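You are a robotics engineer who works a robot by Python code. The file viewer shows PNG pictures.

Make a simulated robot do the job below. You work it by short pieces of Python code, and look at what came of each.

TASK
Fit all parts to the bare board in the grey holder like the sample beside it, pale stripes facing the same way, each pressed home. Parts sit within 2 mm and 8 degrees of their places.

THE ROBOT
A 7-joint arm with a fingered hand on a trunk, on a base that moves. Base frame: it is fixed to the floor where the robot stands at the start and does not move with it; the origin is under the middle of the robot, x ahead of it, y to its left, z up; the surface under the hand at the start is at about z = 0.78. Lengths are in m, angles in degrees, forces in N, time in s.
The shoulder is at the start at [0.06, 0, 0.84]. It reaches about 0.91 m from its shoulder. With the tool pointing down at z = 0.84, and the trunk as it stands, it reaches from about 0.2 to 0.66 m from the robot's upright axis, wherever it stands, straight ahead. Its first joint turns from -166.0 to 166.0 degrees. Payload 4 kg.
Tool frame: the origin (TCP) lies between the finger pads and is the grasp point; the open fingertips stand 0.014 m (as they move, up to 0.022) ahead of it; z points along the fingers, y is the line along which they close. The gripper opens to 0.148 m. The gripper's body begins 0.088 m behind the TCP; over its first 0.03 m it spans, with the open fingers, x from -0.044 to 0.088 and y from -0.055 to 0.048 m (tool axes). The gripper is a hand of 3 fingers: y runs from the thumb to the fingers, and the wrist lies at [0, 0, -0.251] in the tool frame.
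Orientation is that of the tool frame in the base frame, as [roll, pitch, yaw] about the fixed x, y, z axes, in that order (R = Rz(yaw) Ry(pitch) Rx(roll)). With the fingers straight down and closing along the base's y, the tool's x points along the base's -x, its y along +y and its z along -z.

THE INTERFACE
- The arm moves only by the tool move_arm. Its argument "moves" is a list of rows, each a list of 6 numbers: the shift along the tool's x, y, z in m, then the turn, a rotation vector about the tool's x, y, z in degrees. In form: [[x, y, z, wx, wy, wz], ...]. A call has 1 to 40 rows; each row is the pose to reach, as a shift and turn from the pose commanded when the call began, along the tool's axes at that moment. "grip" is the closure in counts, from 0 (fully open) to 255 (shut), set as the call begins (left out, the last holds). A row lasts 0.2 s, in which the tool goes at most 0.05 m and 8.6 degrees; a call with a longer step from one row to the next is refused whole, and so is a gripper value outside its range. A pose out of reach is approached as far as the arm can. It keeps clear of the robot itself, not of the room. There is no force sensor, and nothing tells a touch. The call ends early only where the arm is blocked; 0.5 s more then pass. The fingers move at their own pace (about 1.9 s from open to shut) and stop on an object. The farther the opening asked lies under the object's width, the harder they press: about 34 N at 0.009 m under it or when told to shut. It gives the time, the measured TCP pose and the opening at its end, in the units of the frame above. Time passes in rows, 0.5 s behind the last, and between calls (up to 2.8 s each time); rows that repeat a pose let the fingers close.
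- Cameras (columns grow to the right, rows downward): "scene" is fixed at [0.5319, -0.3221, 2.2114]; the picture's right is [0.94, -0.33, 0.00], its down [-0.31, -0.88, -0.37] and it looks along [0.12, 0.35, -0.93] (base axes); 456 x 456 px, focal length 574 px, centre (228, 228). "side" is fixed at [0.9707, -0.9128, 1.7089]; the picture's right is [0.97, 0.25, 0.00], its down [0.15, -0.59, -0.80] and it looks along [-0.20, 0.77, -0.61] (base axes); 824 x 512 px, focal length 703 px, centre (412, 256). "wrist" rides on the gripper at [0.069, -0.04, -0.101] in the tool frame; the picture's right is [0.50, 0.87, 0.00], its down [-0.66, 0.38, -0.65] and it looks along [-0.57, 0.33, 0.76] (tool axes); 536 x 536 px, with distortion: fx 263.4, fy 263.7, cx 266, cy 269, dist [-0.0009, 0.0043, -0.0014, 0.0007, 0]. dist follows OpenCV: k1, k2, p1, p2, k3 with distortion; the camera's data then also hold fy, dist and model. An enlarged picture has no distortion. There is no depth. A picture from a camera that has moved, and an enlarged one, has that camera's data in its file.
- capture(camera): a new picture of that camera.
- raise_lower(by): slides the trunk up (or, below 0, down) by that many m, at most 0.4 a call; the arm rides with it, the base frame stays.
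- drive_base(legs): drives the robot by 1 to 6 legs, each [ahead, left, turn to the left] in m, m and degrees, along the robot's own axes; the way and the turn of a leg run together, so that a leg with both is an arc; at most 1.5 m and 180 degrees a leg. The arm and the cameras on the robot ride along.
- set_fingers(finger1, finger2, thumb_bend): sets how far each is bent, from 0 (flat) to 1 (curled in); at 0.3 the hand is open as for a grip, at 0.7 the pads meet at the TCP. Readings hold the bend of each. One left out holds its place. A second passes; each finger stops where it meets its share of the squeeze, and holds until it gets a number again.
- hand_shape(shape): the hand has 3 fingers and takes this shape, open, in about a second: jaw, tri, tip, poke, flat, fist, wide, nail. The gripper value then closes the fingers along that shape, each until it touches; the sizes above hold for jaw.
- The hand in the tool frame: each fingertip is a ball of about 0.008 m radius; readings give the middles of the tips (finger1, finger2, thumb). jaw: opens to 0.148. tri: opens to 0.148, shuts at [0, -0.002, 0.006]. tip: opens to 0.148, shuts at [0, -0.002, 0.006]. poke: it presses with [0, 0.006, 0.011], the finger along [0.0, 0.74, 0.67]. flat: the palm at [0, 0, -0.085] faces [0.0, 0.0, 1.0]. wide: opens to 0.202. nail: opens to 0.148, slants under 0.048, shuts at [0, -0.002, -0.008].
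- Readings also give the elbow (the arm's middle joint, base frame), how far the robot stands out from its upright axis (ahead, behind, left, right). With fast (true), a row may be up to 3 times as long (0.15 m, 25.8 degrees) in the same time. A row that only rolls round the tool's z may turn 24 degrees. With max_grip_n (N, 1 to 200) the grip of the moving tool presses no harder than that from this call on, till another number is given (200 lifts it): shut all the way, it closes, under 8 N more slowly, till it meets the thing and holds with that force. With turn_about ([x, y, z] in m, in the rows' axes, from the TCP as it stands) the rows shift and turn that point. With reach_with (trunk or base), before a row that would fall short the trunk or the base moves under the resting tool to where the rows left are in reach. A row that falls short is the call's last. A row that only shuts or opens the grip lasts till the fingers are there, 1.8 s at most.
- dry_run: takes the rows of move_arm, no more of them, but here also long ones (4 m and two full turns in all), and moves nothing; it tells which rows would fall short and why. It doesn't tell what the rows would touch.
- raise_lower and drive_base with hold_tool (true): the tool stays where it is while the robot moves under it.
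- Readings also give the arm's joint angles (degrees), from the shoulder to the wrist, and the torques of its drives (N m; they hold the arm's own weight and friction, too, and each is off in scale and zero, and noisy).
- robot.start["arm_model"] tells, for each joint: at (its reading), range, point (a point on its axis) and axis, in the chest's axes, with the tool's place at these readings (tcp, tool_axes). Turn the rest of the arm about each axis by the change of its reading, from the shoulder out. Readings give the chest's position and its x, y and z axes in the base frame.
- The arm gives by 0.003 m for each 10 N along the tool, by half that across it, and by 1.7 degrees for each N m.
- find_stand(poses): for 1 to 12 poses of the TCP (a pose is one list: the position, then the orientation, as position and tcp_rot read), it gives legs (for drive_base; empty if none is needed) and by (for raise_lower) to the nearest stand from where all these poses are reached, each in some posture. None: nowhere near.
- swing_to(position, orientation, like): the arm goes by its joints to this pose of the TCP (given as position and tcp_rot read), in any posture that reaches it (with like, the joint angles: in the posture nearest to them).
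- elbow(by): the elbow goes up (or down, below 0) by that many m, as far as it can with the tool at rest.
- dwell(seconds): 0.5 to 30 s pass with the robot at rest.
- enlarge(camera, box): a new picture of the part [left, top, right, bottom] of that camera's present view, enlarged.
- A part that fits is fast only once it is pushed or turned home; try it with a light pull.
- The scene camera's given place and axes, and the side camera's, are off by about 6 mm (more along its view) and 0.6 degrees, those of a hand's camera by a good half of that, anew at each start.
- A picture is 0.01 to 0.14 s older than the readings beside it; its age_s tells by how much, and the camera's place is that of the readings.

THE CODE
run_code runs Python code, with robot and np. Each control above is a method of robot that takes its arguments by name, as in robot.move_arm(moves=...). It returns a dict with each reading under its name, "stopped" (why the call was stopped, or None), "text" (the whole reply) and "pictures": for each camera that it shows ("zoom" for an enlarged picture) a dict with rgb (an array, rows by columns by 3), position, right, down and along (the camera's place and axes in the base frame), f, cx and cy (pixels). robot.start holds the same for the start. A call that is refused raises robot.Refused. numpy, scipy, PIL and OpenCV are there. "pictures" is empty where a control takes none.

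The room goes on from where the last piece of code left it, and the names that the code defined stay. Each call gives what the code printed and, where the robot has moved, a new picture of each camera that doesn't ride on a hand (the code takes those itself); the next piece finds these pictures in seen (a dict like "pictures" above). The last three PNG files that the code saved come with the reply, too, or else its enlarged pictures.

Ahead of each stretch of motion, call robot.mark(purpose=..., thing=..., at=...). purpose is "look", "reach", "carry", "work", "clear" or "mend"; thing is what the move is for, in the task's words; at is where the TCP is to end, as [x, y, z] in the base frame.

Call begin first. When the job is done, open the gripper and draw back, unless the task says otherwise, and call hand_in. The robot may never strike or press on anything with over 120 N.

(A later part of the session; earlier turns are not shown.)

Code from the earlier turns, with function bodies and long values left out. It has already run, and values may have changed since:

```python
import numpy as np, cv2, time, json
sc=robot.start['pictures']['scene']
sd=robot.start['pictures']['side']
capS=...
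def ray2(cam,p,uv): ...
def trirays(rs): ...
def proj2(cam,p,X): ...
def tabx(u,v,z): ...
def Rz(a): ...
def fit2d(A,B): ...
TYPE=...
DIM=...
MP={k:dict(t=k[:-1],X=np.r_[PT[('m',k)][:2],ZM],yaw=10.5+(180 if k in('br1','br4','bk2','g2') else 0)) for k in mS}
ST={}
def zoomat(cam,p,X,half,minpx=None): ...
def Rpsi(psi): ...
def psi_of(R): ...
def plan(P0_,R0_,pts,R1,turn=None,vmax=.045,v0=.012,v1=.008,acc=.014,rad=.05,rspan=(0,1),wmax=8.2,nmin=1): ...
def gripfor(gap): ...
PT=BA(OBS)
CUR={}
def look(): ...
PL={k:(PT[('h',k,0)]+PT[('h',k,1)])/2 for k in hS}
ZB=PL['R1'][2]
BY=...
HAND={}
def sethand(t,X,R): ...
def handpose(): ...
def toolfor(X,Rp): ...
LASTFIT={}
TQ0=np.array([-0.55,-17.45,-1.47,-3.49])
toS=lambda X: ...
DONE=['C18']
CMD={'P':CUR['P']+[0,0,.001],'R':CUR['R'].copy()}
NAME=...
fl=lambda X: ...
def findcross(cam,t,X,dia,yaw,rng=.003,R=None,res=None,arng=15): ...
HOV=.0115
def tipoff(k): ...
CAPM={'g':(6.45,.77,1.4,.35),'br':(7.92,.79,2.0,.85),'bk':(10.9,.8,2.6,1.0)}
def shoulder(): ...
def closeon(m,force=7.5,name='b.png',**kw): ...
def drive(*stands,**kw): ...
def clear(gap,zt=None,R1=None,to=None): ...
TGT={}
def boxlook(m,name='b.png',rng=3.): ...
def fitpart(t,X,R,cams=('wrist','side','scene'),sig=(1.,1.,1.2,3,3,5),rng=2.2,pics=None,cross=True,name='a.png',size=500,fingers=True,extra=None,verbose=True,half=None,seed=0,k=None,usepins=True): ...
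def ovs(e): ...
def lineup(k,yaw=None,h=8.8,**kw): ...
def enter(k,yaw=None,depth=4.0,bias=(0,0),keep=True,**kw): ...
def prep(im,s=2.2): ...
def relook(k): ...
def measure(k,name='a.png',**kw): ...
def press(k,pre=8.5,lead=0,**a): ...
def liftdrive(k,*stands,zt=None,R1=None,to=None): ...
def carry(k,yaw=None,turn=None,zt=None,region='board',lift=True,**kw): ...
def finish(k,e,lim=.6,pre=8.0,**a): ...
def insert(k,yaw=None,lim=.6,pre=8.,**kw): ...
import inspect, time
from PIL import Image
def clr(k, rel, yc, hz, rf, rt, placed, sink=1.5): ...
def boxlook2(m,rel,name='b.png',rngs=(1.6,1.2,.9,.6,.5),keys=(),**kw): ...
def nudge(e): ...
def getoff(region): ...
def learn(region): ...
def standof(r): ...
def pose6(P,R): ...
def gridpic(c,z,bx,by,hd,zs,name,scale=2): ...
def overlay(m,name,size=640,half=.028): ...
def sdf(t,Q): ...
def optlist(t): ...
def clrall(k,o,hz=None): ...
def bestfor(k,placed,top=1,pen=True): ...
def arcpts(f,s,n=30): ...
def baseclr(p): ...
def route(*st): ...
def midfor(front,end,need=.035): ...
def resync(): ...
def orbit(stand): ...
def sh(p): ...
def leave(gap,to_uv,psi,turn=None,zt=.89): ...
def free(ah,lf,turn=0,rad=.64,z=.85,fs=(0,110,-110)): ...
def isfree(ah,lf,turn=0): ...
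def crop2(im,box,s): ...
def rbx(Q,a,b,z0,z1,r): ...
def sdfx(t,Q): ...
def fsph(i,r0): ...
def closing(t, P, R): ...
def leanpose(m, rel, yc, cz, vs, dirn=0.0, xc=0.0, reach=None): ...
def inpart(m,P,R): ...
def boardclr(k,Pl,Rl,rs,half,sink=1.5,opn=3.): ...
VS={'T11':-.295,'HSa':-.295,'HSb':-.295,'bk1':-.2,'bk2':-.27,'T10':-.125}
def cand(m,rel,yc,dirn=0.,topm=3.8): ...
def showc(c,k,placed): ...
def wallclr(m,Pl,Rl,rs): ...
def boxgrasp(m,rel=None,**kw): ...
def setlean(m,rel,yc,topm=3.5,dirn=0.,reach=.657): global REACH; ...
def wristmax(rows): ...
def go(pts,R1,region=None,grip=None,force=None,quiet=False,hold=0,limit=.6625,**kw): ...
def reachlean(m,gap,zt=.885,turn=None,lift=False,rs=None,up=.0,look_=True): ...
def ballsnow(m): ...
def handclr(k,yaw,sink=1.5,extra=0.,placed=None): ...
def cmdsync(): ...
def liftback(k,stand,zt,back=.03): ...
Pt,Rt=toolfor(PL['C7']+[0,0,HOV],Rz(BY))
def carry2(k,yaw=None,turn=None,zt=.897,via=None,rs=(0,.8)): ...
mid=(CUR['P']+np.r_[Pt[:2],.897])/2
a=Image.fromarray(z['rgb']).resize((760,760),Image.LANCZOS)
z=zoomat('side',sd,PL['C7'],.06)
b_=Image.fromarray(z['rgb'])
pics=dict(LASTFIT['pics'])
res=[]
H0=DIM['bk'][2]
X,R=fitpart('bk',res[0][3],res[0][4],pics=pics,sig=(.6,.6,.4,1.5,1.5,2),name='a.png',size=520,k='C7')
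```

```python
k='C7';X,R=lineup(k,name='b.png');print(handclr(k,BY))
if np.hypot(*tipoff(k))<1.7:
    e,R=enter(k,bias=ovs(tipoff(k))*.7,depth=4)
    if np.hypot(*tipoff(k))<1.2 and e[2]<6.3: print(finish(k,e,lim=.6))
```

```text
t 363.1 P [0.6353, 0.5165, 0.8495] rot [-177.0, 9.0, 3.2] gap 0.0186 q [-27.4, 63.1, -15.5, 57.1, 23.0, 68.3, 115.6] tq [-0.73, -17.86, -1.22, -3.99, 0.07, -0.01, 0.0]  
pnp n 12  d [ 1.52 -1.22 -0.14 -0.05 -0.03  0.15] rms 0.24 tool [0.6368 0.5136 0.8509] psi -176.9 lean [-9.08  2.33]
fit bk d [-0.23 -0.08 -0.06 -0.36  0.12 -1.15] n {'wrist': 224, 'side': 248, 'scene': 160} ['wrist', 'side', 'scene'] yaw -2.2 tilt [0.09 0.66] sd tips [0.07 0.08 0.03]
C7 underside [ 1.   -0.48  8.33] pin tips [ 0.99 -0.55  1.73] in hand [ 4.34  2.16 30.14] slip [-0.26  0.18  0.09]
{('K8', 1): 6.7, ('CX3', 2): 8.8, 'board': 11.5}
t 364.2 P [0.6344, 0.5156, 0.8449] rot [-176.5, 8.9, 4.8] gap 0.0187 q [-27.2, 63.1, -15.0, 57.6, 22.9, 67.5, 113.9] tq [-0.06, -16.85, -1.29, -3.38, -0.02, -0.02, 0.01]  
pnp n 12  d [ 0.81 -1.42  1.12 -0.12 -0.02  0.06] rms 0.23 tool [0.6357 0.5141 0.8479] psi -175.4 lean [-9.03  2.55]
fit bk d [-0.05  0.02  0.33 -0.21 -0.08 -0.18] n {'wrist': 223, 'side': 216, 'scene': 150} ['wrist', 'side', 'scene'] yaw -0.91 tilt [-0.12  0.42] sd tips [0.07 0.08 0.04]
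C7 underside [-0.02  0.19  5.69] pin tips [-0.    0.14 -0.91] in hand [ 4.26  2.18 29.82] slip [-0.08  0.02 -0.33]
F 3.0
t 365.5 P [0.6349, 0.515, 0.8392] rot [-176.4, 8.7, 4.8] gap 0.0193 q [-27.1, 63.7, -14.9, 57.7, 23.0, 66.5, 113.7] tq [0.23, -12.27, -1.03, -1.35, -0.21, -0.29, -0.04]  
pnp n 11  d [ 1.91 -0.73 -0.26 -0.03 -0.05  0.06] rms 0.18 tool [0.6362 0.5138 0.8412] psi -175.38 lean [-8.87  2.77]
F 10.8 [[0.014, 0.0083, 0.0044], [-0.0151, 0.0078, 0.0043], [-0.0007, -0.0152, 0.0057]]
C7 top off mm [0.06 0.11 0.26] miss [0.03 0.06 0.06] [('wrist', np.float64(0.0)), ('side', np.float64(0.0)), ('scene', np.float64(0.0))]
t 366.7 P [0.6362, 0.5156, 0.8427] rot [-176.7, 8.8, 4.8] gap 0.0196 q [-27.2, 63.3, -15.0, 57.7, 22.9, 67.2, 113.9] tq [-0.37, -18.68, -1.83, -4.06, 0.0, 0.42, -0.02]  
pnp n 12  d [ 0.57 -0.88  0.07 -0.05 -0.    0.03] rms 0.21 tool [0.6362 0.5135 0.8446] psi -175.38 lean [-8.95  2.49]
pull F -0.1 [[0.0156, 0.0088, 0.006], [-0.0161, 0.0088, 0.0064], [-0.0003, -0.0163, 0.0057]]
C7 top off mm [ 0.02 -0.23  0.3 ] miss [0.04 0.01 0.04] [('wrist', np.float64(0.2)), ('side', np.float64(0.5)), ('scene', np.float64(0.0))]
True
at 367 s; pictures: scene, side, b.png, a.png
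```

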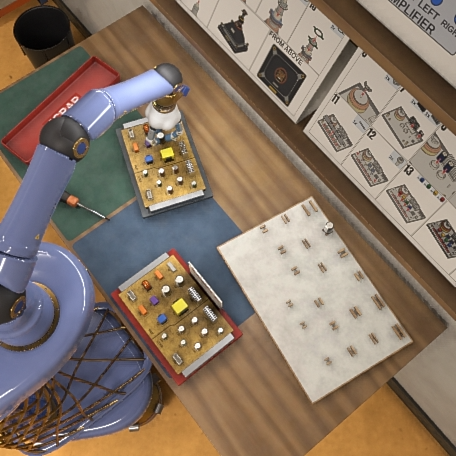

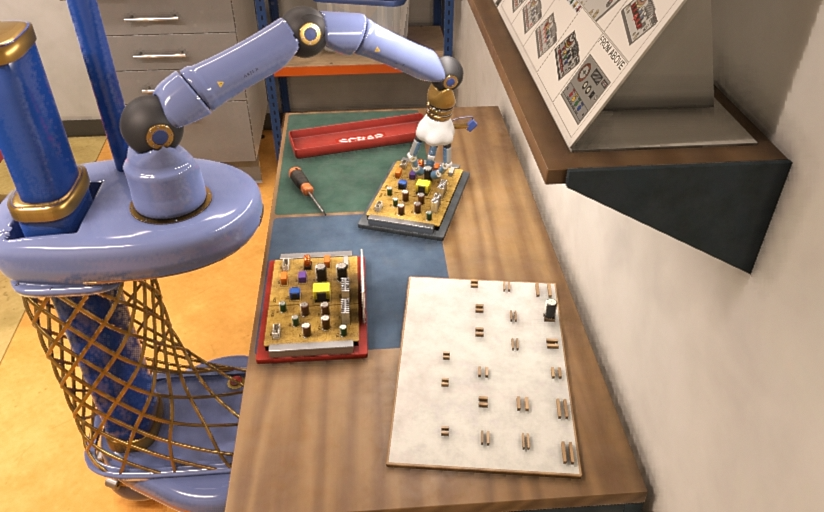

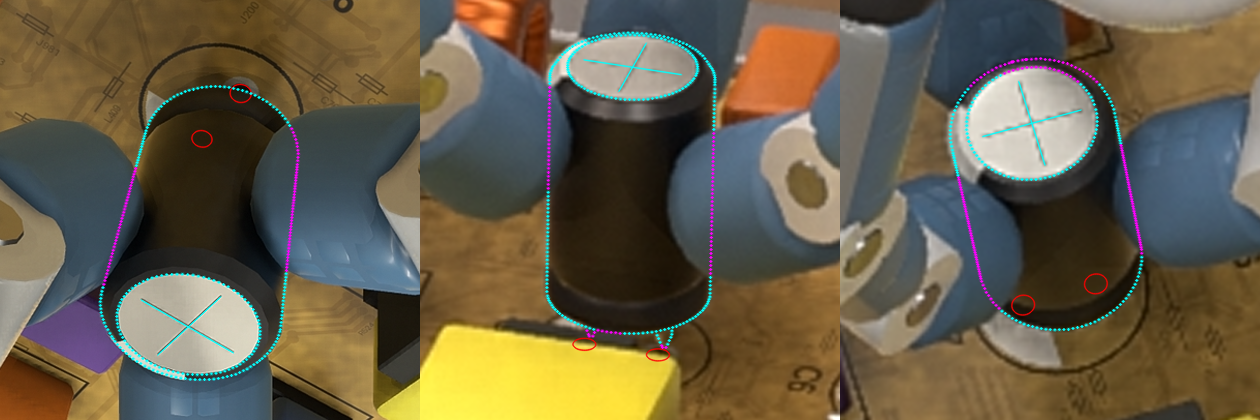

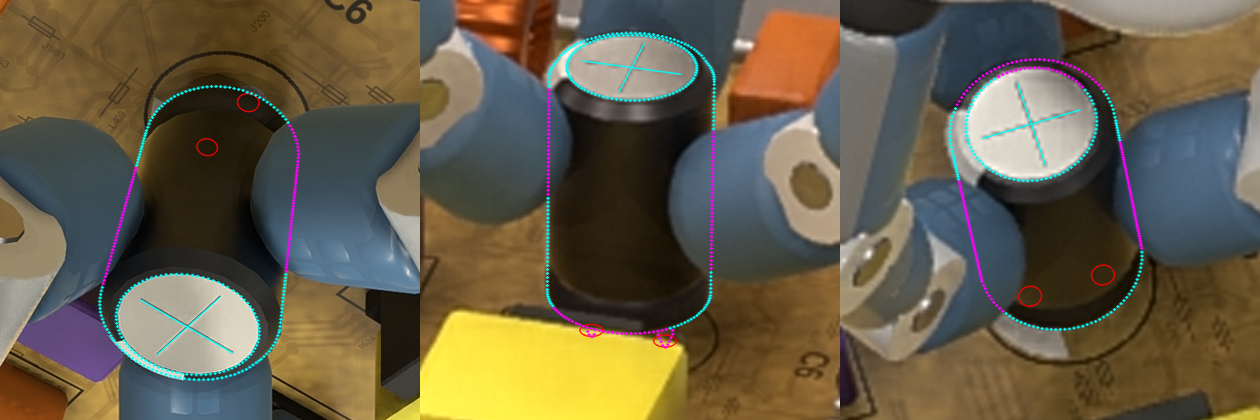

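```python
VS['bk1']=-.175
for dirn in(-8,4):
  for rel in (-60,-52,-46,-40,-34,-28,60,68,76,-164,-156):
    c=cand('bk1',rel,0,dirn,topm=3.8);res,low=boardclr('C6',c['Pl'],c['Rl'],c['rs'],0)
    print(dirn,rel,round(c['th'],1),round(c['cz'],1),c['balls'][:,2].round(0),round(wallclr('bk1',c['Pl'],c['Rl'],[22]*3)),{n:round(v,1) for n,v in res.items() if v<9})
Image.fromarray(np.zeros((8,8,3),np.uint8)).save('a.png')
```

```text
-8 -60 17.3 24.0 [24. 30. 20.] 45 {'R1': 5.0, 'C7': -1.2}
-8 -52 17.3 23.7 [23. 30. 21.] 41 {'R1': 5.1, 'C7': 3.0, 'T10': 7.7}
-8 -46 17.3 23.6 [22. 30. 21.] 39 {'R1': 5.9, 'C7': 6.0, 'T10': 6.5}
-8 -40 17.3 23.5 [22. 30. 21.] 37 {'R1': 7.2, 'CX3': 6.4, 'C7': 8.9, 'T10': 6.2}
-8 -34 17.3 23.5 [21. 30. 22.] 35 {'R1': 8.7, 'CX3': 4.0, 'HS9': 9.0, 'T10': 6.7}
-8 -28 17.3 23.6 [21. 30. 22.] 34 {'CX3': 2.5, 'HS9': 6.8, 'T10': 6.6}
-8 60 17.3 24.0 [20. 24. 30.] 45 {'R1': 5.0, 'C7': -0.1, 'T10': 7.2}
-8 68 17.3 23.7 [21. 23. 30.] 41 {'R1': 5.1, 'C7': 4.2, 'T10': 3.5}
-8 76 17.3 23.5 [21. 22. 30.] 38 {'R1': 6.3, 'CX3': 8.3, 'C7': 8.5, 'T10': 1.4}
-8 -164 17.3 23.5 [30. 21. 22.] 32 {'R1': 6.5, 'C7': 8.5, 'T10': 1.4}
-8 -156 17.3 23.5 [30. 22. 21.] 36 {'R1': 8.2, 'T10': 1.6}
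4 -60 16.7 24.7 [26. 30. 21.] 45 {'R1': 6.8, 'C7': -0.2}
4 -52 16.7 24.3 [25. 30. 21.] 41 {'R1': 6.7, 'C7': 3.9, 'T10': 7.0}
4 -46 16.7 24.1 [24. 30. 21.] 39 {'R1': 7.2, 'C7': 6.8, 'T10': 5.8}
4 -40 16.7 23.9 [23. 30. 21.] 37 {'R1': 8.2, 'CX3': 7.9, 'T10': 5.5}
4 -34 16.7 23.8 [23. 30. 21.] 35 {'CX3': 5.6, 'HS9': 8.9, 'T10': 5.7}
4 -28 16.7 23.7 [22. 30. 22.] 34 {'CX3': 4.1, 'HS9': 6.7, 'T10': 5.6}
4 60 16.7 24.7 [21. 26. 30.] 45 {'R1': 6.8, 'C7': 0.1, 'T10': 6.9}
4 68 16.7 24.3 [21. 25. 30.] 41 {'R1': 6.7, 'C7': 4.6, 'T10': 3.1}
4 76 16.7 24.0 [21. 24. 30.] 38 {'R1': 7.5, 'C7': 8.8, 'T10': 0.5}
4 -164 16.7 24.0 [30. 21. 24.] 33 {'R1': 7.7, 'C7': 8.8, 'T10': 0.5}
4 -156 16.7 23.8 [30. 21. 23.] 36 {'T10': 0.7}
at 367 s; pictures: a.png
```

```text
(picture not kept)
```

```python
clear(.030,zt=.892)
robot.mark(purpose='reach',thing=NAME['bk'],at=fl(MP['bk1']['X']+[0,0,.031]))
r=drive((0.166,-0.17,0.));cmdsync()
c=setlean('bk1',-41,0.,topm=3.6,dirn=1.);showc(c,'C6',DONE)
P,R=boxgrasp('bk1');TGT.update(P=P,R=R,m='bk1');zt=.892;top=np.r_[P[:2],zt];mid=(CUR['P']+top)/2
for inw in(0,.015,.03,.045):
    pts=([mid-inw*Rz(19)[:,0]] if inw else [])+[top,P+[0,0,.001]];L=np.linalg.norm(np.diff(np.array([CUR['P']]+pts),axis=0),axis=1);rs=(0,1-L[-1]/L.sum()-.06)
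    w=wristmax(plan(CMD['P'],CMD['R'],pts,R,turn=145,rspan=rs,rad=.03,v0=.012,v1=.005));print(inw,w)
    if w[0]<.6605: break
go(pts,R,region='mat',grip=gripfor(.038),turn=145,rspan=rs,rad=.03,v0=.012,v1=.005)
e=boxlook('bk1',name='a.png');learn('mat');ballsnow('bk1')
Image.fromarray(CUR['p']['rgb']).save('b.png')
```

```text
base [ 0.1656 -0.1688  0.0745] t 376.7  reading-CMD [-1.5  0.2 -1.3]
bk1 rel -41 yc 0.0 dir 1 lean 16.9 cz 24.0 r [17.8 18.8 18.1] balls [[-6, 17, 23], [17, -4, 30], [-12, -14, 21]]
      half 0 low 11.5 {'T10': 5.7}
      half 180 low 11.5 {'C7': -4.7, 'HS9': -8.5}
0 (np.float64(0.6602230151808933), np.float64(0.6569532088779215))
t 381.9 P [0.969, 0.1173, 0.8266] rot [168.6, 12.5, 148.4] gap 0.0375 q [3.1, 78.6, 3.7, 29.0, -6.2, 55.6, -40.8] tq [-0.3, -19.93, 0.15, -4.54, -0.1, -0.41, 0.05]  
camera shift [0.6  0.28 0.94] error mm [0.93 0.98 2.07]
offset mat [0.9 0.5 3.3] [-0.09 -0.02  0.13]
  beyond the reading [0.9 0.5 3.3]
would touch at [(17.4, [-4.6, 17.2, 25.1]), (17.8, [17.6, -2.6, 31.8]), (19.4, [-11.2, -13.9, 23.0])]
at 382 s; pictures: scene, side, a.png, b.png
```

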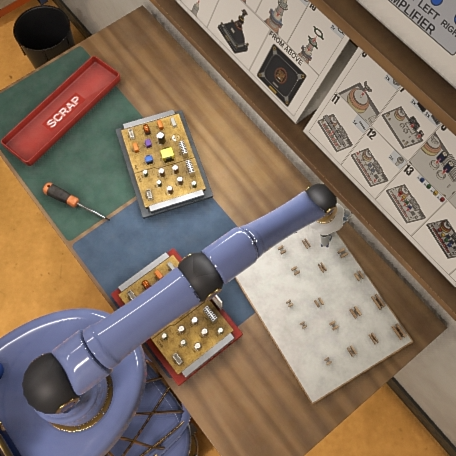

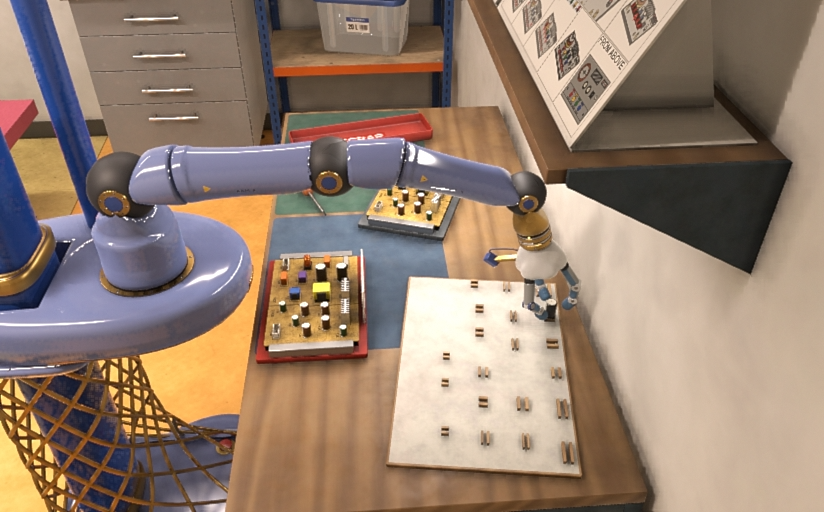

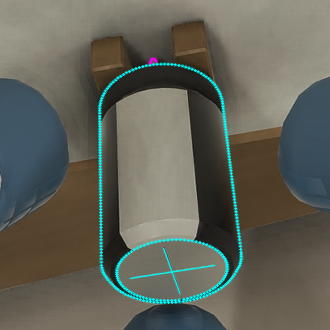

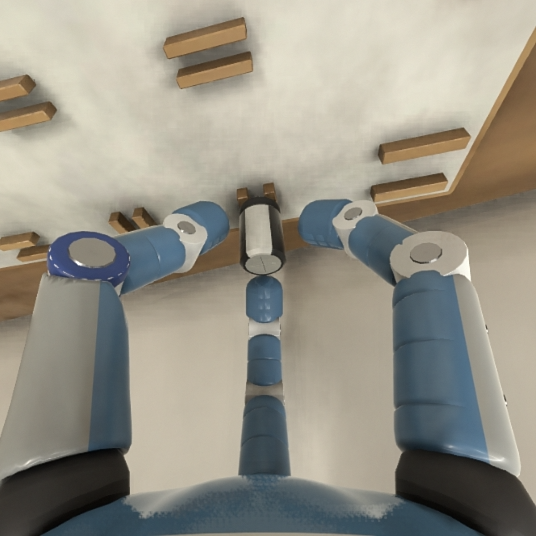

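```python
nudge(e);e=boxlook('bk1',name='b.png',rng=2.2);ballsnow('bk1')
if np.hypot(*e[:2])<1.1 and -1.6<e[2]<.9:
    X,R=closeon('bk1',cams=('wrist','side'),name='a.png')
    X,R=fitpart('bk',X,R,cams=('wrist','side'),sig=(1.2,1.2,.8,4,4,4),name='a.png',size=600);sethand('bk',X,R);print(HAND['X']*1000,'lean in hand',np.degrees(HAND['R'][:2,2]))
    print(handclr('C6',BY),handclr('C6',BY,sink=0))
```

```text
t 382.3 P [0.9679, 0.1169, 0.8267] rot [168.6, 12.5, 148.3] gap 0.0375 q [3.2, 78.4, 3.7, 29.7, -6.2, 55.2, -40.8] tq [-0.22, -19.9, 0.12, -3.8, -0.03, -0.49, -0.05]  
camera shift [ 1.38  0.41 -0.43] error mm [1.   0.35 0.03]
would touch at [(18.0, [-4.8, 17.1, 23.0]), (17.7, [17.5, -3.2, 29.7]), (18.9, [-11.0, -14.1, 21.0])]
t 383.6 P [0.9679, 0.117, 0.8268] rot [168.6, 12.5, 148.3] gap 0.0194 q [3.2, 78.4, 3.7, 29.6, -6.2, 55.2, -40.8] tq [-0.33, -18.94, 0.09, -4.94, -0.06, -0.45, 0.0]  
[[0.0162, 0.0082, 0.0053], [-0.0142, 0.0082, 0.0042], [-0.0004, -0.0172, 0.0059]]
fit bk d [-0.55  0.89 -0.13  0.31 -2.82 -0.85] n {'wrist': 232, 'side': 231} ['wrist', 'side'] yaw 9.66 tilt [-2.82 -0.29] sd tips [0.09 0.09 0.04]
in hand [ 5.98 -4.32 28.24]
fit bk d [ 0.    0.    0.02  0.02 -0.02  0.09] n {'wrist': 234, 'side': 231} ['wrist', 'side'] yaw 9.75 tilt [-2.84 -0.31] sd tips [0.09 0.09 0.04]
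[ 5.9755 -4.3026 28.2206] lean in hand [-10.221    9.4515]
{('R1', 0): 7.0, ('CX3', 0): 8.9, ('T10', 2): 8.3, 'board': 10.0} {('R1', 0): 7.8, ('T10', 2): 8.7, 'board': 11.5}
at 384 s; pictures: scene, side, b.png, a.png
```

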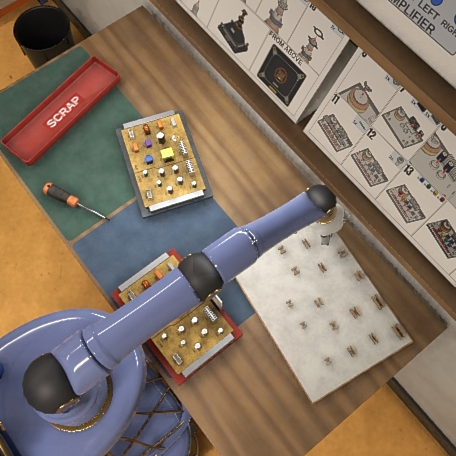

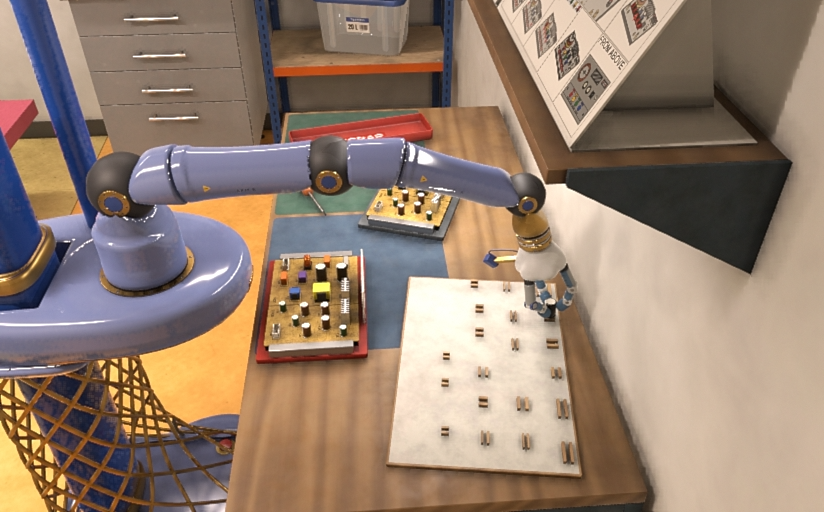

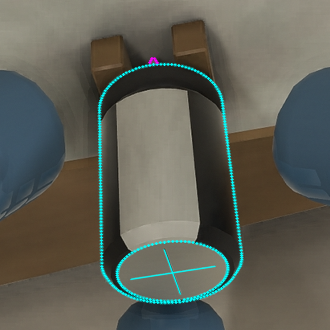

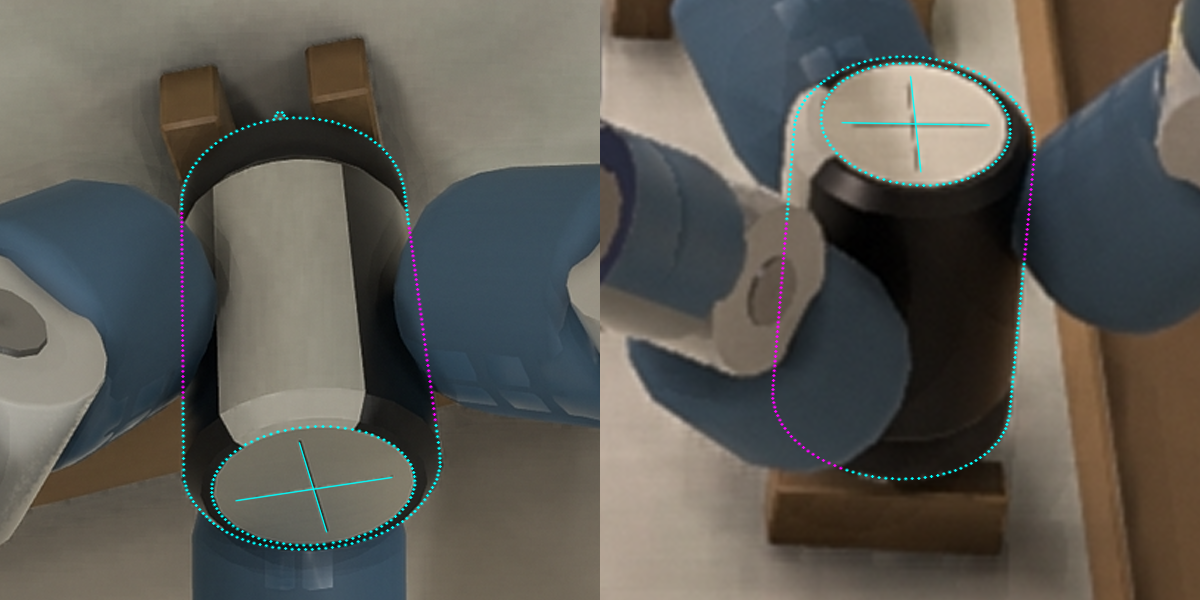

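```python
liftback('C6',(0.166,-0.055,0.),.897)
look();X,R=fitpart('bk',*handpose(),cams=('wrist',),sig=(.7,.7,.5,2.5,2.5,2),name='b.png',size=420);sethand('bk',X,R);print(HAND['X']*1000,'lean in hand',np.degrees(HAND['R'][:2,2]))
Pt,Rt=toolfor(PL['C6']+[0,0,HOV],Rz(BY));print(psi_of(Rt),np.linalg.norm(Pt-Rt[:,2]*.251-shoulder()),handclr('C6',BY))
X,R=carry2('C6',rs=(0,.8))
print(handclr('C6',BY),handclr('C6',BY,sink=0))
```

```text
base [ 0.1653 -0.0542 -0.1248] t 386.6  reading-CMD [1.6 1.2 0.4]
fit bk d [ 0.52  0.35 -0.2   0.68 -0.49 -0.69] n {'wrist': 232} ['wrist'] yaw 8.88 tilt [-3.45 -0.88] sd tips [0.2  0.1  0.17]
[ 5.7468 -3.5512 28.6278] lean in hand [-10.1312   8.6551]
-40.21321286931608 0.6234081214114473 {('R1', 0): 7.0, ('CX3', 0): 7.7, 'board': 10.7}
t 389.4 P [0.6755, 0.5104, 0.852] rot [171.2, 10.1, 139.1] gap 0.0184 q [-34.6, 64.0, -4.2, 53.8, -8.3, 54.2, 6.4] tq [0.05, -18.51, -0.12, -4.41, -0.07, -0.31, -0.06]  
pnp n 7  d [ 0.93 -1.01  0.61 -0.   -0.06  0.03] rms 0.18 tool [0.6764 0.5089 0.8543] psi -39.99 lean [13.37  0.15]
fit bk d [-0.12  0.06  0.05 -0.82  0.96 -0.15] n {'wrist': 234, 'side': 208, 'scene': 170} ['wrist', 'side', 'scene'] yaw -0.74 tilt [0.92 0.79] sd tips [0.07 0.08 0.03]
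C6 underside [-0.21 -2.21 12.91] pin tips [-0.31 -2.3   6.31] in hand [ 5.92 -3.94 28.48] slip [ 0.17 -0.39 -0.15]
offset board [-0.1 -2.5  3.3] [ 0.03 -0.04  0.23]
  beyond the reading [-0.1 -2.5  3.3]
{('R1', 0): 8.3, 'board': 10.3} {'board': 11.8}
at 389 s; pictures: scene, side, b.png, a.png
```

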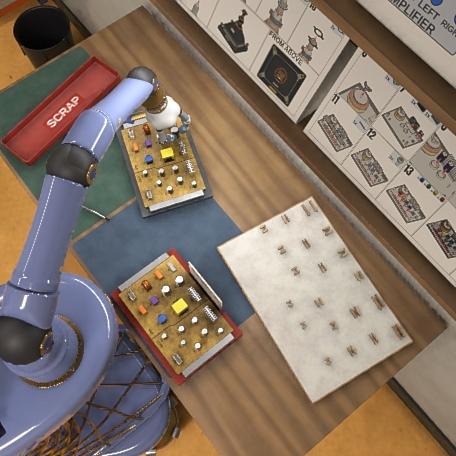

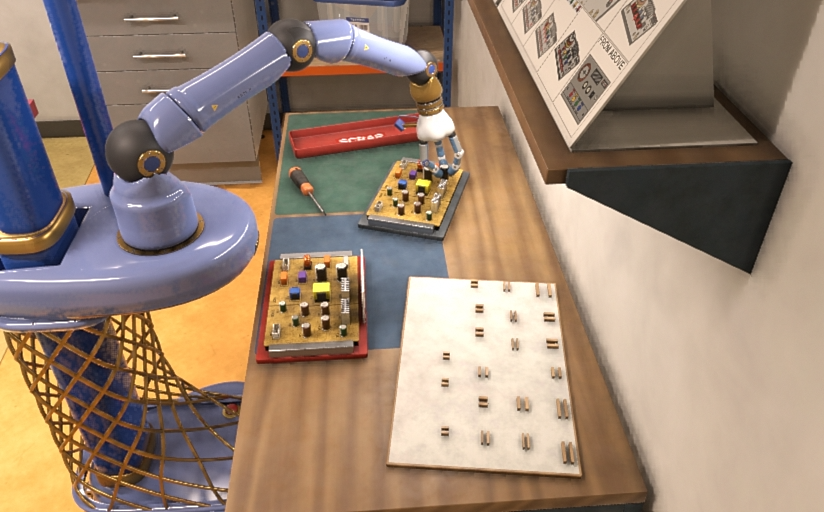

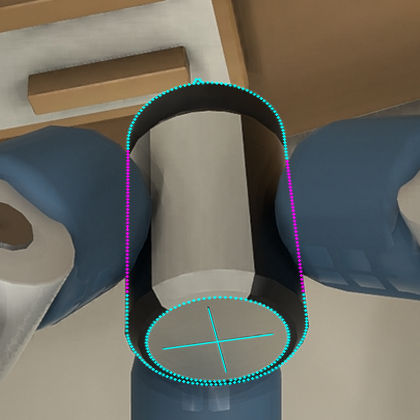

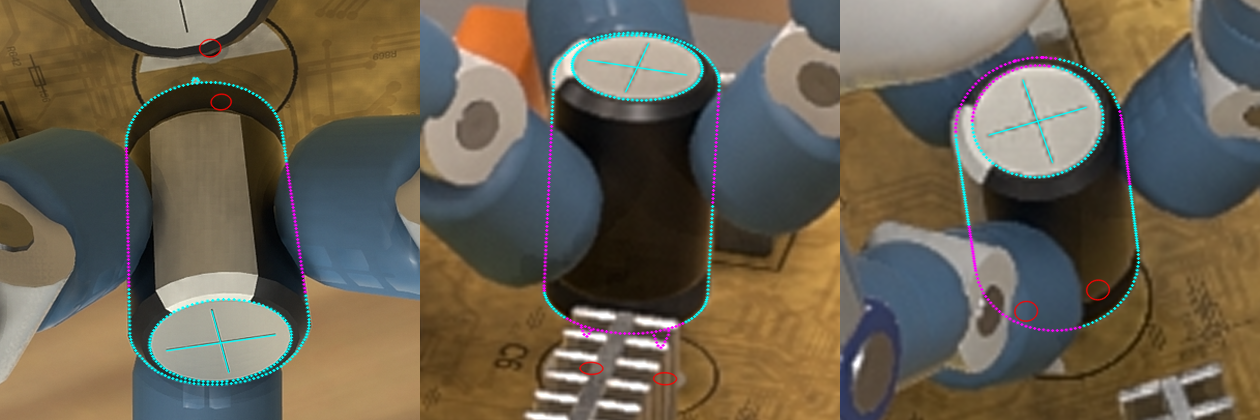

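```python
ok=insert('C6',lim=.6,pre=8.5);print(ok)
```

```text
t 390.1 P [0.6739, 0.5098, 0.8481] rot [170.1, 10.2, 139.0] gap 0.0184 q [-35.0, 63.4, -4.5, 55.8, -8.5, 51.7, 7.1] tq [-0.23, -18.33, -0.68, -4.31, -0.14, -0.28, -0.02]  
pnp n 7  d [ 1.77 -0.89  0.04  0.01 -0.06  0.  ] rms 0.16 tool [0.6764 0.5099 0.8502] psi -40.09 lean [14.13  0.93]
fit bk d [-0.07  0.02  0.   -0.    0.09 -0.15] n {'wrist': 214, 'side': 206, 'scene': 160} ['wrist', 'side', 'scene'] yaw -0.88 tilt [ 0.22 -0.01] sd tips [0.07 0.08 0.03]
C6 underside [ 0.11 -0.82  8.85] pin tips [ 0.08 -0.82  2.25] in hand [ 6.   -3.98 28.45] slip [ 0.08 -0.04 -0.03]
t 391.4 P [0.6742, 0.5122, 0.8448] rot [170.0, 10.2, 139.0] gap 0.0183 q [-35.1, 63.9, -4.5, 55.5, -8.5, 51.4, 7.2] tq [-0.55, -16.59, -0.47, -3.47, -0.01, -0.13, 0.01]  
pnp n 6  d [ 1.47 -1.01 -0.15 -0.03 -0.05 -0.  ] rms 0.15 tool [0.6756 0.5107 0.8463] psi -40.09 lean [14.16  0.95]
fit bk d [ 0.05  0.08  0.47 -0.23  0.38  0.05] n {'wrist': 194, 'side': 205, 'scene': 158} ['wrist', 'side', 'scene'] yaw -0.83 tilt [0.57 0.19] sd tips [0.07 0.09 0.03]
C6 underside [-0.7   0.1   5.38] pin tips [-0.76  0.08 -1.22] in hand [ 5.98 -3.93 27.98] slip [-0.03  0.05 -0.47]
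F 2.9
t 392.9 P [0.6747, 0.5105, 0.8364] rot [169.8, 10.3, 138.9] gap 0.0202 q [-35.0, 64.7, -4.5, 55.4, -8.5, 50.6, 7.4] tq [-1.03, -10.01, 0.16, -0.92, 0.25, -0.01, 0.04]  
pnp n 6  d [ 1.03 -0.85  0.46 -0.02 -0.05  0.  ] rms 0.16 tool [0.6758 0.5104 0.839 ] psi -40.09 lean [14.3   1.03]
F 12.9 [[0.0146, 0.0102, 0.0039], [-0.0141, 0.0078, 0.006], [-0.0004, -0.0152, 0.0057]]
C6 top off mm [-0.16 -0.06  0.29] miss [0.03 0.05 0.06] [('wrist', np.float64(0.0)), ('side', np.float64(0.0)), ('scene', np.float64(0.0))]
t 394.3 P [0.675, 0.5113, 0.8414] rot [170.1, 10.1, 139.0] gap 0.019 q [-34.9, 64.3, -4.4, 55.2, -8.5, 51.5, 7.1] tq [-0.31, -20.19, -1.2, -5.14, -0.22, -0.47, -0.03]  
pnp n 6  d [ 1.41 -0.49 -0.58 -0.02 -0.03  0.03] rms 0.15 tool [0.6767 0.5107 0.8431] psi -40.1 lean [14.04  0.88]
pull F -2.5 [[0.0171, 0.009, 0.006], [-0.0141, 0.0078, 0.006], [-0.0002, -0.0176, 0.0058]]
C6 top off mm [-0.17 -0.02  0.29] miss [0.05 0.05 0.07] [('wrist', np.float64(0.0)), ('side', np.float64(0.0)), ('scene', np.float64(0.2))]
True
at 394 s; pictures: scene, side, a.png
```

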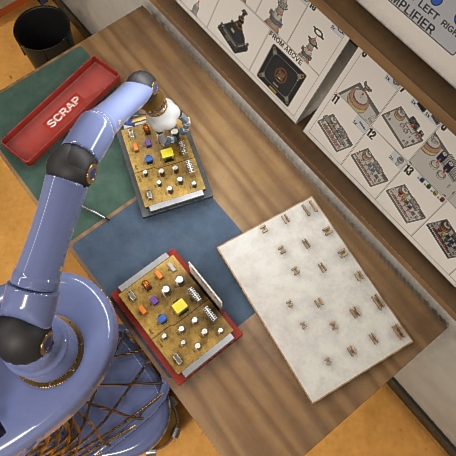

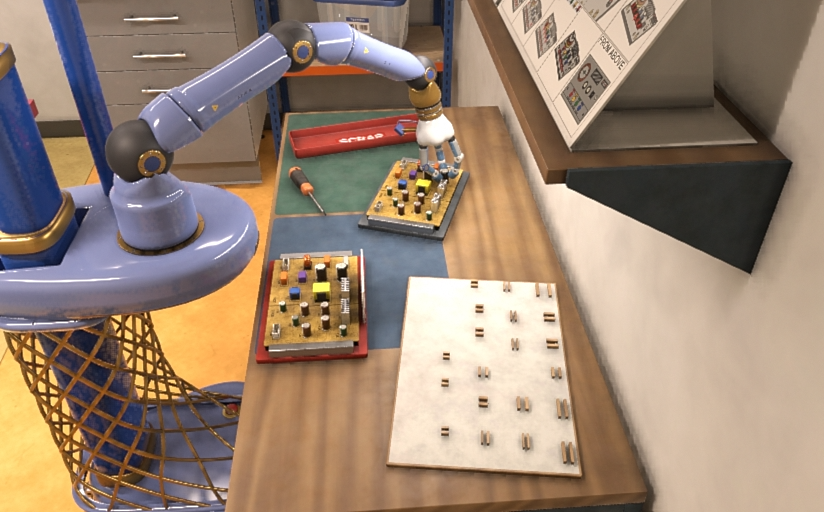

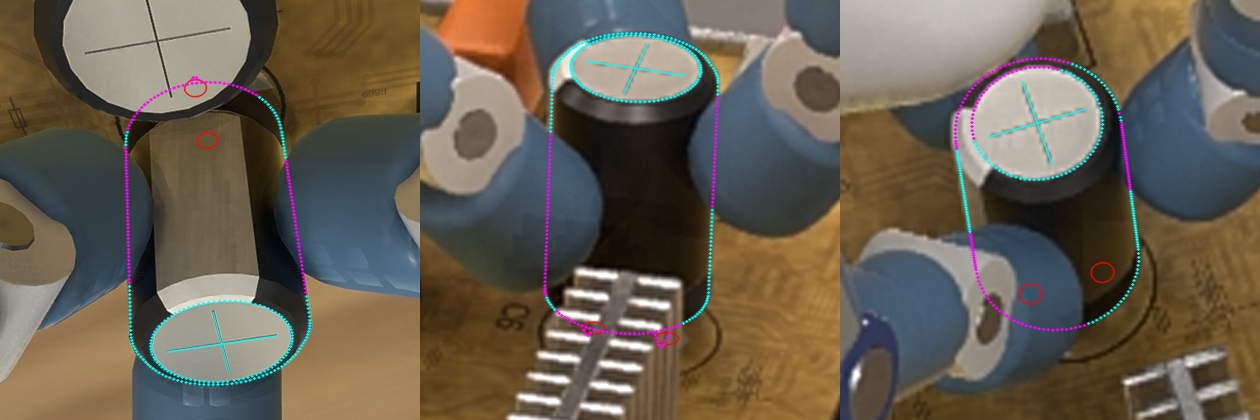

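```python
Pe=tabx(.56,.40,.97)
clear(.030,zt=.91)
robot.mark(purpose='clear',thing='the finished board',at=fl(Pe))
go([Pe],Rpsi(-40),grip=0,v0=.012,v1=.008)
print(ST['finger_gap'],ST['fingertips'])
c=PL['T10']
z=zoomat('scene',sc,c+[-.01,0,0],.15);a=Image.fromarray(z['rgb']).resize((760,760),Image.LANCZOS)
z=zoomat('scene',sc,toS(c+[-.01,0,0]),.15);b_=Image.fromarray(z['rgb']).resize((760,760),Image.LANCZOS)
M=Image.new('RGB',(1520,760));M.paste(a,(0,0));M.paste(b_,(760,0));M.save('a.png')
Image.fromarray(zoomat('side',sd,c+[0,-.01,0],.095)['rgb']).save('b.png');Image.fromarray(zoomat('side',sd,toS(c+[0,-.01,0]),.10)['rgb']).save('c.png')
```

```text
t 397.9 P [0.3973, 0.5613, 0.9688] rot [179.8, 0.2, 139.9] gap 0.1471 q [-52.8, 42.7, 2.4, 71.9, -2.1, 65.3, 24.4] tq [0.18, -15.32, 0.28, -4.3, 0.07, 0.07, -0.04]  
0.1471 [[0.071, 0.0411, 0.0055], [-0.0714, 0.0415, 0.0041], [-0.0005, -0.0819, 0.0056]]
at 398 s; pictures: scene, side, a.png, b.png, c.png
```

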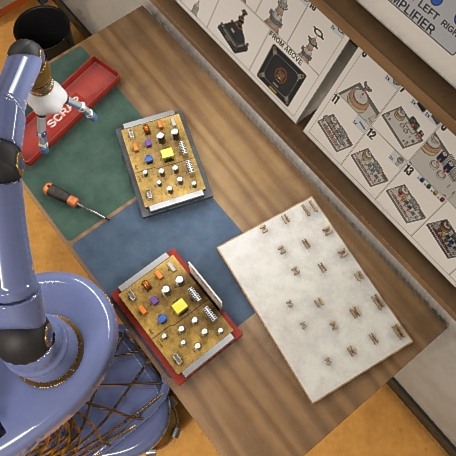

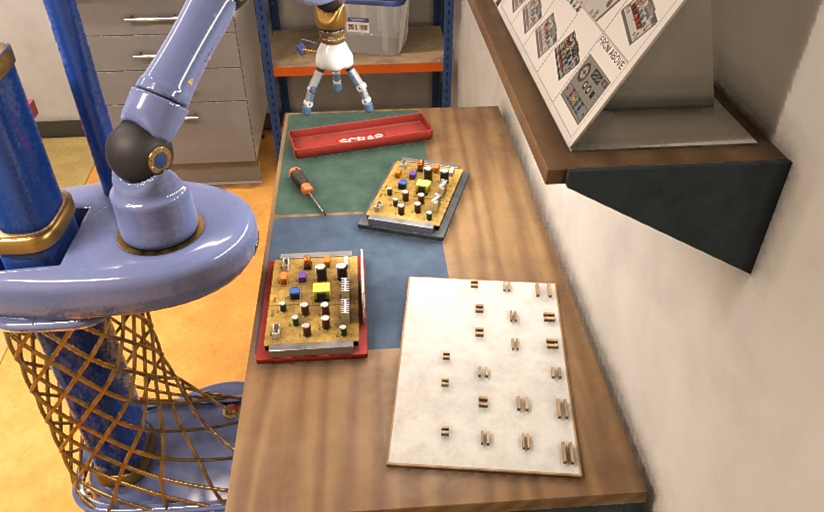

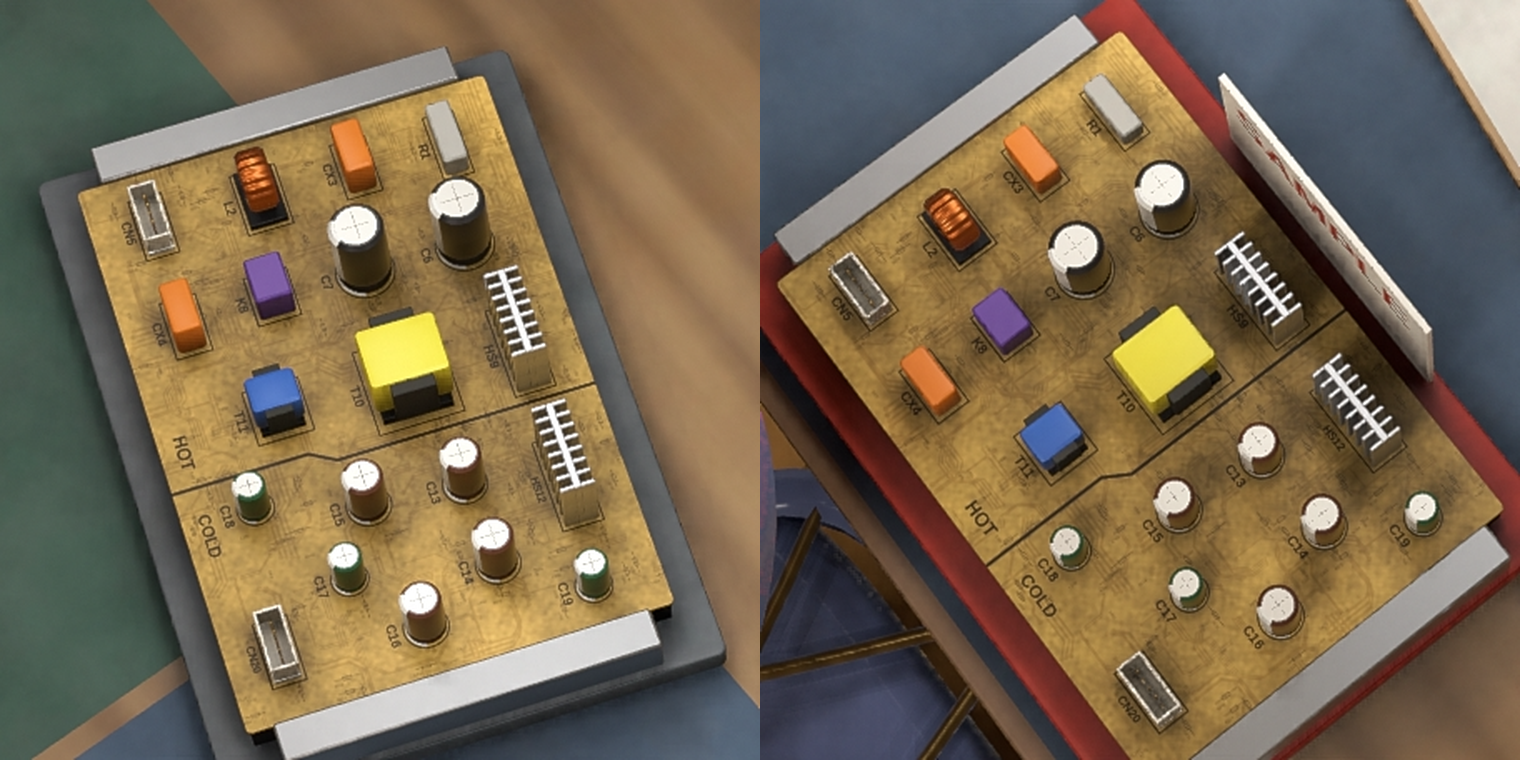

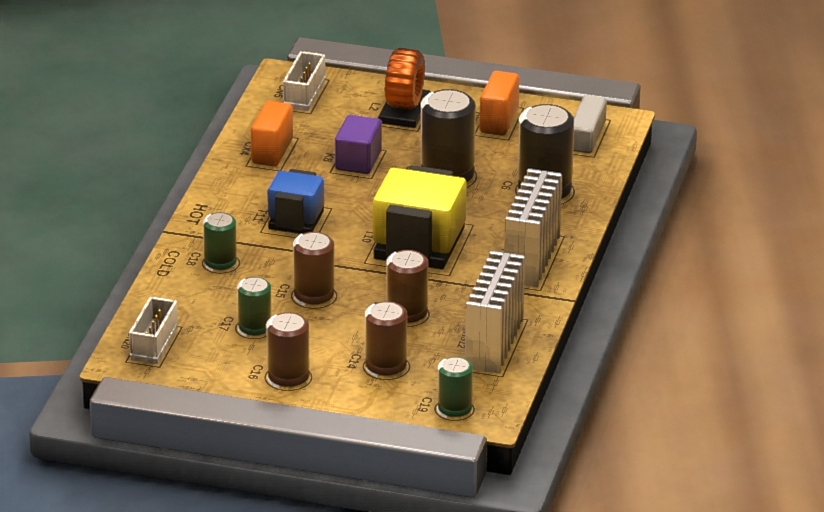

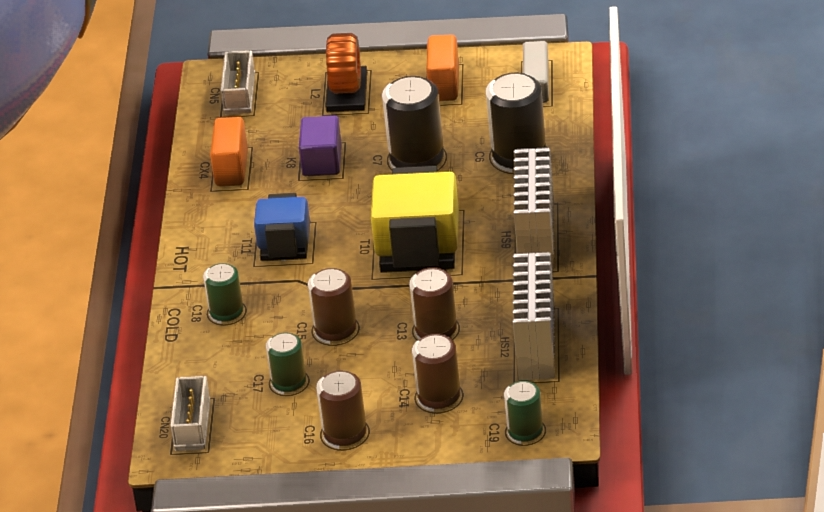

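```python
ks_=list(capS);thS,ttS,eS=fit2d([PL[k] for k in ks_],[PT[('s',k)] for k in ks_]);toS2=lambda X:np.r_[Rz(thS)[:2,:2]@X[:2]+ttS,ZB]
def seat2(t,X0,yaw):
    if t in CAPM:
        Xt=X0+[0,0,DIM[t][2]/1000];rs=[];ya=[]
        for c,p in(('side',sd),('scene',sc)):
            z=zoomat(c,p,Xt,.02);r=findcross(c,z,Xt,DIM[t][0],yaw,.003)
            if r is not None and r[2]>.05: rs.append(ray2(c,z,proj2(c,z,r[0])[0]));ya.append(r[1]-yaw)
        if len(rs)==2: X,_=trirays(rs);return Rz(-yaw)@(X-Xt)*1000,ya[-1],None
    X,R=fitpart(t,X0+[0,0,.0003],Rz(yaw),cams=('side','scene'),sig=(.35,.35,1.5,.6,.6,1.5),rng=2.2,usepins=False,name=None,fingers=False,verbose=False)
    return Rz(-yaw)@(X-X0)*1000,(np.degrees(np.arctan2(R[1,0],R[0,0]))-yaw+90)%180-90,np.degrees(np.hypot(*R[:2,2]))
for k in PL:
    a=seat2(TYPE[k],PL[k],BY);b_=seat2(TYPE[k],toS2(PL[k]),BY+thS)
    print('%-5s mine %s yaw %5.1f tilt %s | sample %s | dz %.2f'%(k,a[0].round(2),a[1],None if a[2] is None else round(a[2],1),b_[0].round(2),a[0][2]-b_[0][2]))
s0=robot.start['pictures'];now=robot.capture(camera='scene')['pictures']['scene']['rgb']
Image.fromarray(np.hstack([s0['scene']['rgb'],now])).resize((1596,798),Image.LANCZOS).save('a.png')
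```

```text
R1    mine [ 0.35 -0.62  0.63] yaw  -0.3 tilt 1.1 | sample [-0.22 -0.29  0.41] | dz 0.21
CX3   mine [-0.1  -0.12  0.19] yaw   0.2 tilt 0.8 | sample [0.   0.22 0.01] | dz 0.19
L2    mine [ 0.15 -0.1   0.19] yaw  -0.2 tilt 0.4 | sample [-0.14 -0.11  0.09] | dz 0.10
CN5   mine [-0.02 -0.08  0.56] yaw  -0.0 tilt 0.2 | sample [ 0.03 -0.02  0.53] | dz 0.03
CX4   mine [-0.11 -0.05  0.21] yaw   0.3 tilt 0.7 | sample [-0.13  0.11  0.32] | dz -0.10
K8    mine [0.12 0.18 0.59] yaw   0.6 tilt 0.9 | sample [-0.08  0.24  0.36] | dz 0.24
C7    mine [-0.06  0.19  0.25] yaw   0.0 tilt None | sample [-0.05  0.11  0.22] | dz 0.03
C6    mine [-0.17  0.16  0.18] yaw   0.2 tilt None | sample [0.09 0.03 0.26] | dz -0.07
HS9   mine [ 0.45  0.35 -0.33] yaw  -0.4 tilt 0.9 | sample [-0.36 -0.02 -0.32] | dz -0.01
T10   mine [-0.13 -0.14  0.15] yaw  -0.5 tilt 0.2 | sample [-0.03 -0.09  0.05] | dz 0.10
T11   mine [-0.04  0.07  0.18] yaw   0.0 tilt 0.7 | sample [-0.08  0.08  0.05] | dz 0.14
HS12  mine [-0.19  0.31 -0.39] yaw   0.4 tilt 0.3 | sample [-0.3  -0.12 -0.1 ] | dz -0.28
C13   mine [0.26 0.09 0.19] yaw  -0.2 tilt None | sample [-0.   -0.04  0.19] | dz -0.00
C14   mine [-0.19  0.12  0.14] yaw   0.0 tilt None | sample [-0.01 -0.08  0.17] | dz -0.03
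C15   mine [0.   0.05 0.27] yaw   0.0 tilt None | sample [-0.03 -0.05  0.19] | dz 0.08
C16   mine [0.03 0.07 0.2 ] yaw   0.0 tilt None | sample [ 0.01 -0.1   0.22] | dz -0.01
C17   mine [0.26 0.11 0.3 ] yaw   0.0 tilt None | sample [ 0.01 -0.07  0.28] | dz 0.02
C18   mine [-0.03  0.13  0.35] yaw   0.0 tilt None | sample [-0.01  0.01  0.32] | dz 0.02
C19   mine [0.16 0.05 0.33] yaw   0.0 tilt None | sample [ 0.1  -0.1   0.29] | dz 0.04
CN20  mine [-0.01 -0.08  0.5 ] yaw  -0.3 tilt 0.3 | sample [-0.02 -0.06  0.38] | dz 0.11
at 398 s; pictures: a.png
```

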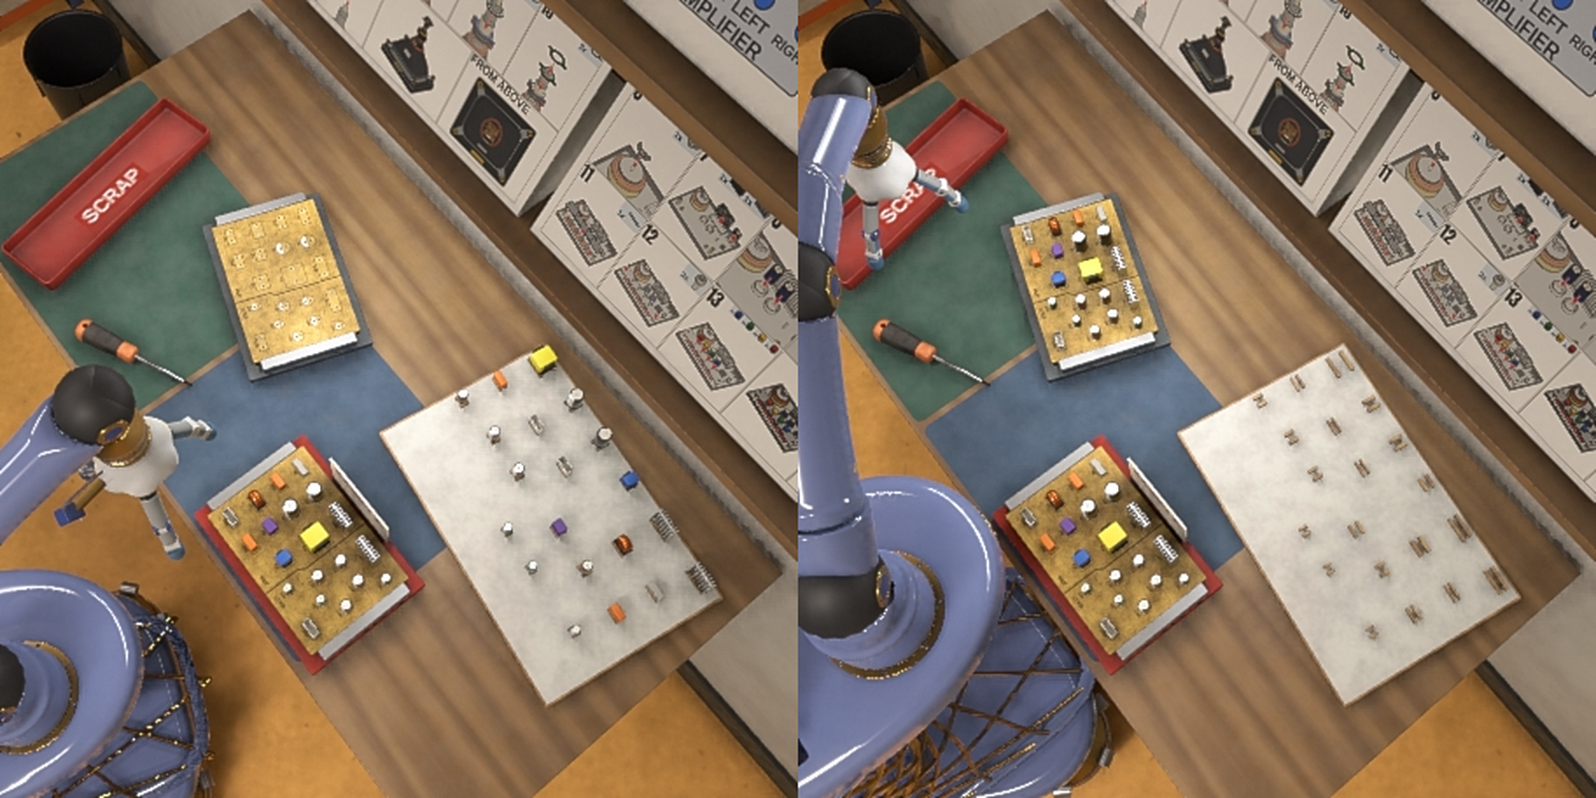

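Request:
hand_in()

```text
Handed in.
```

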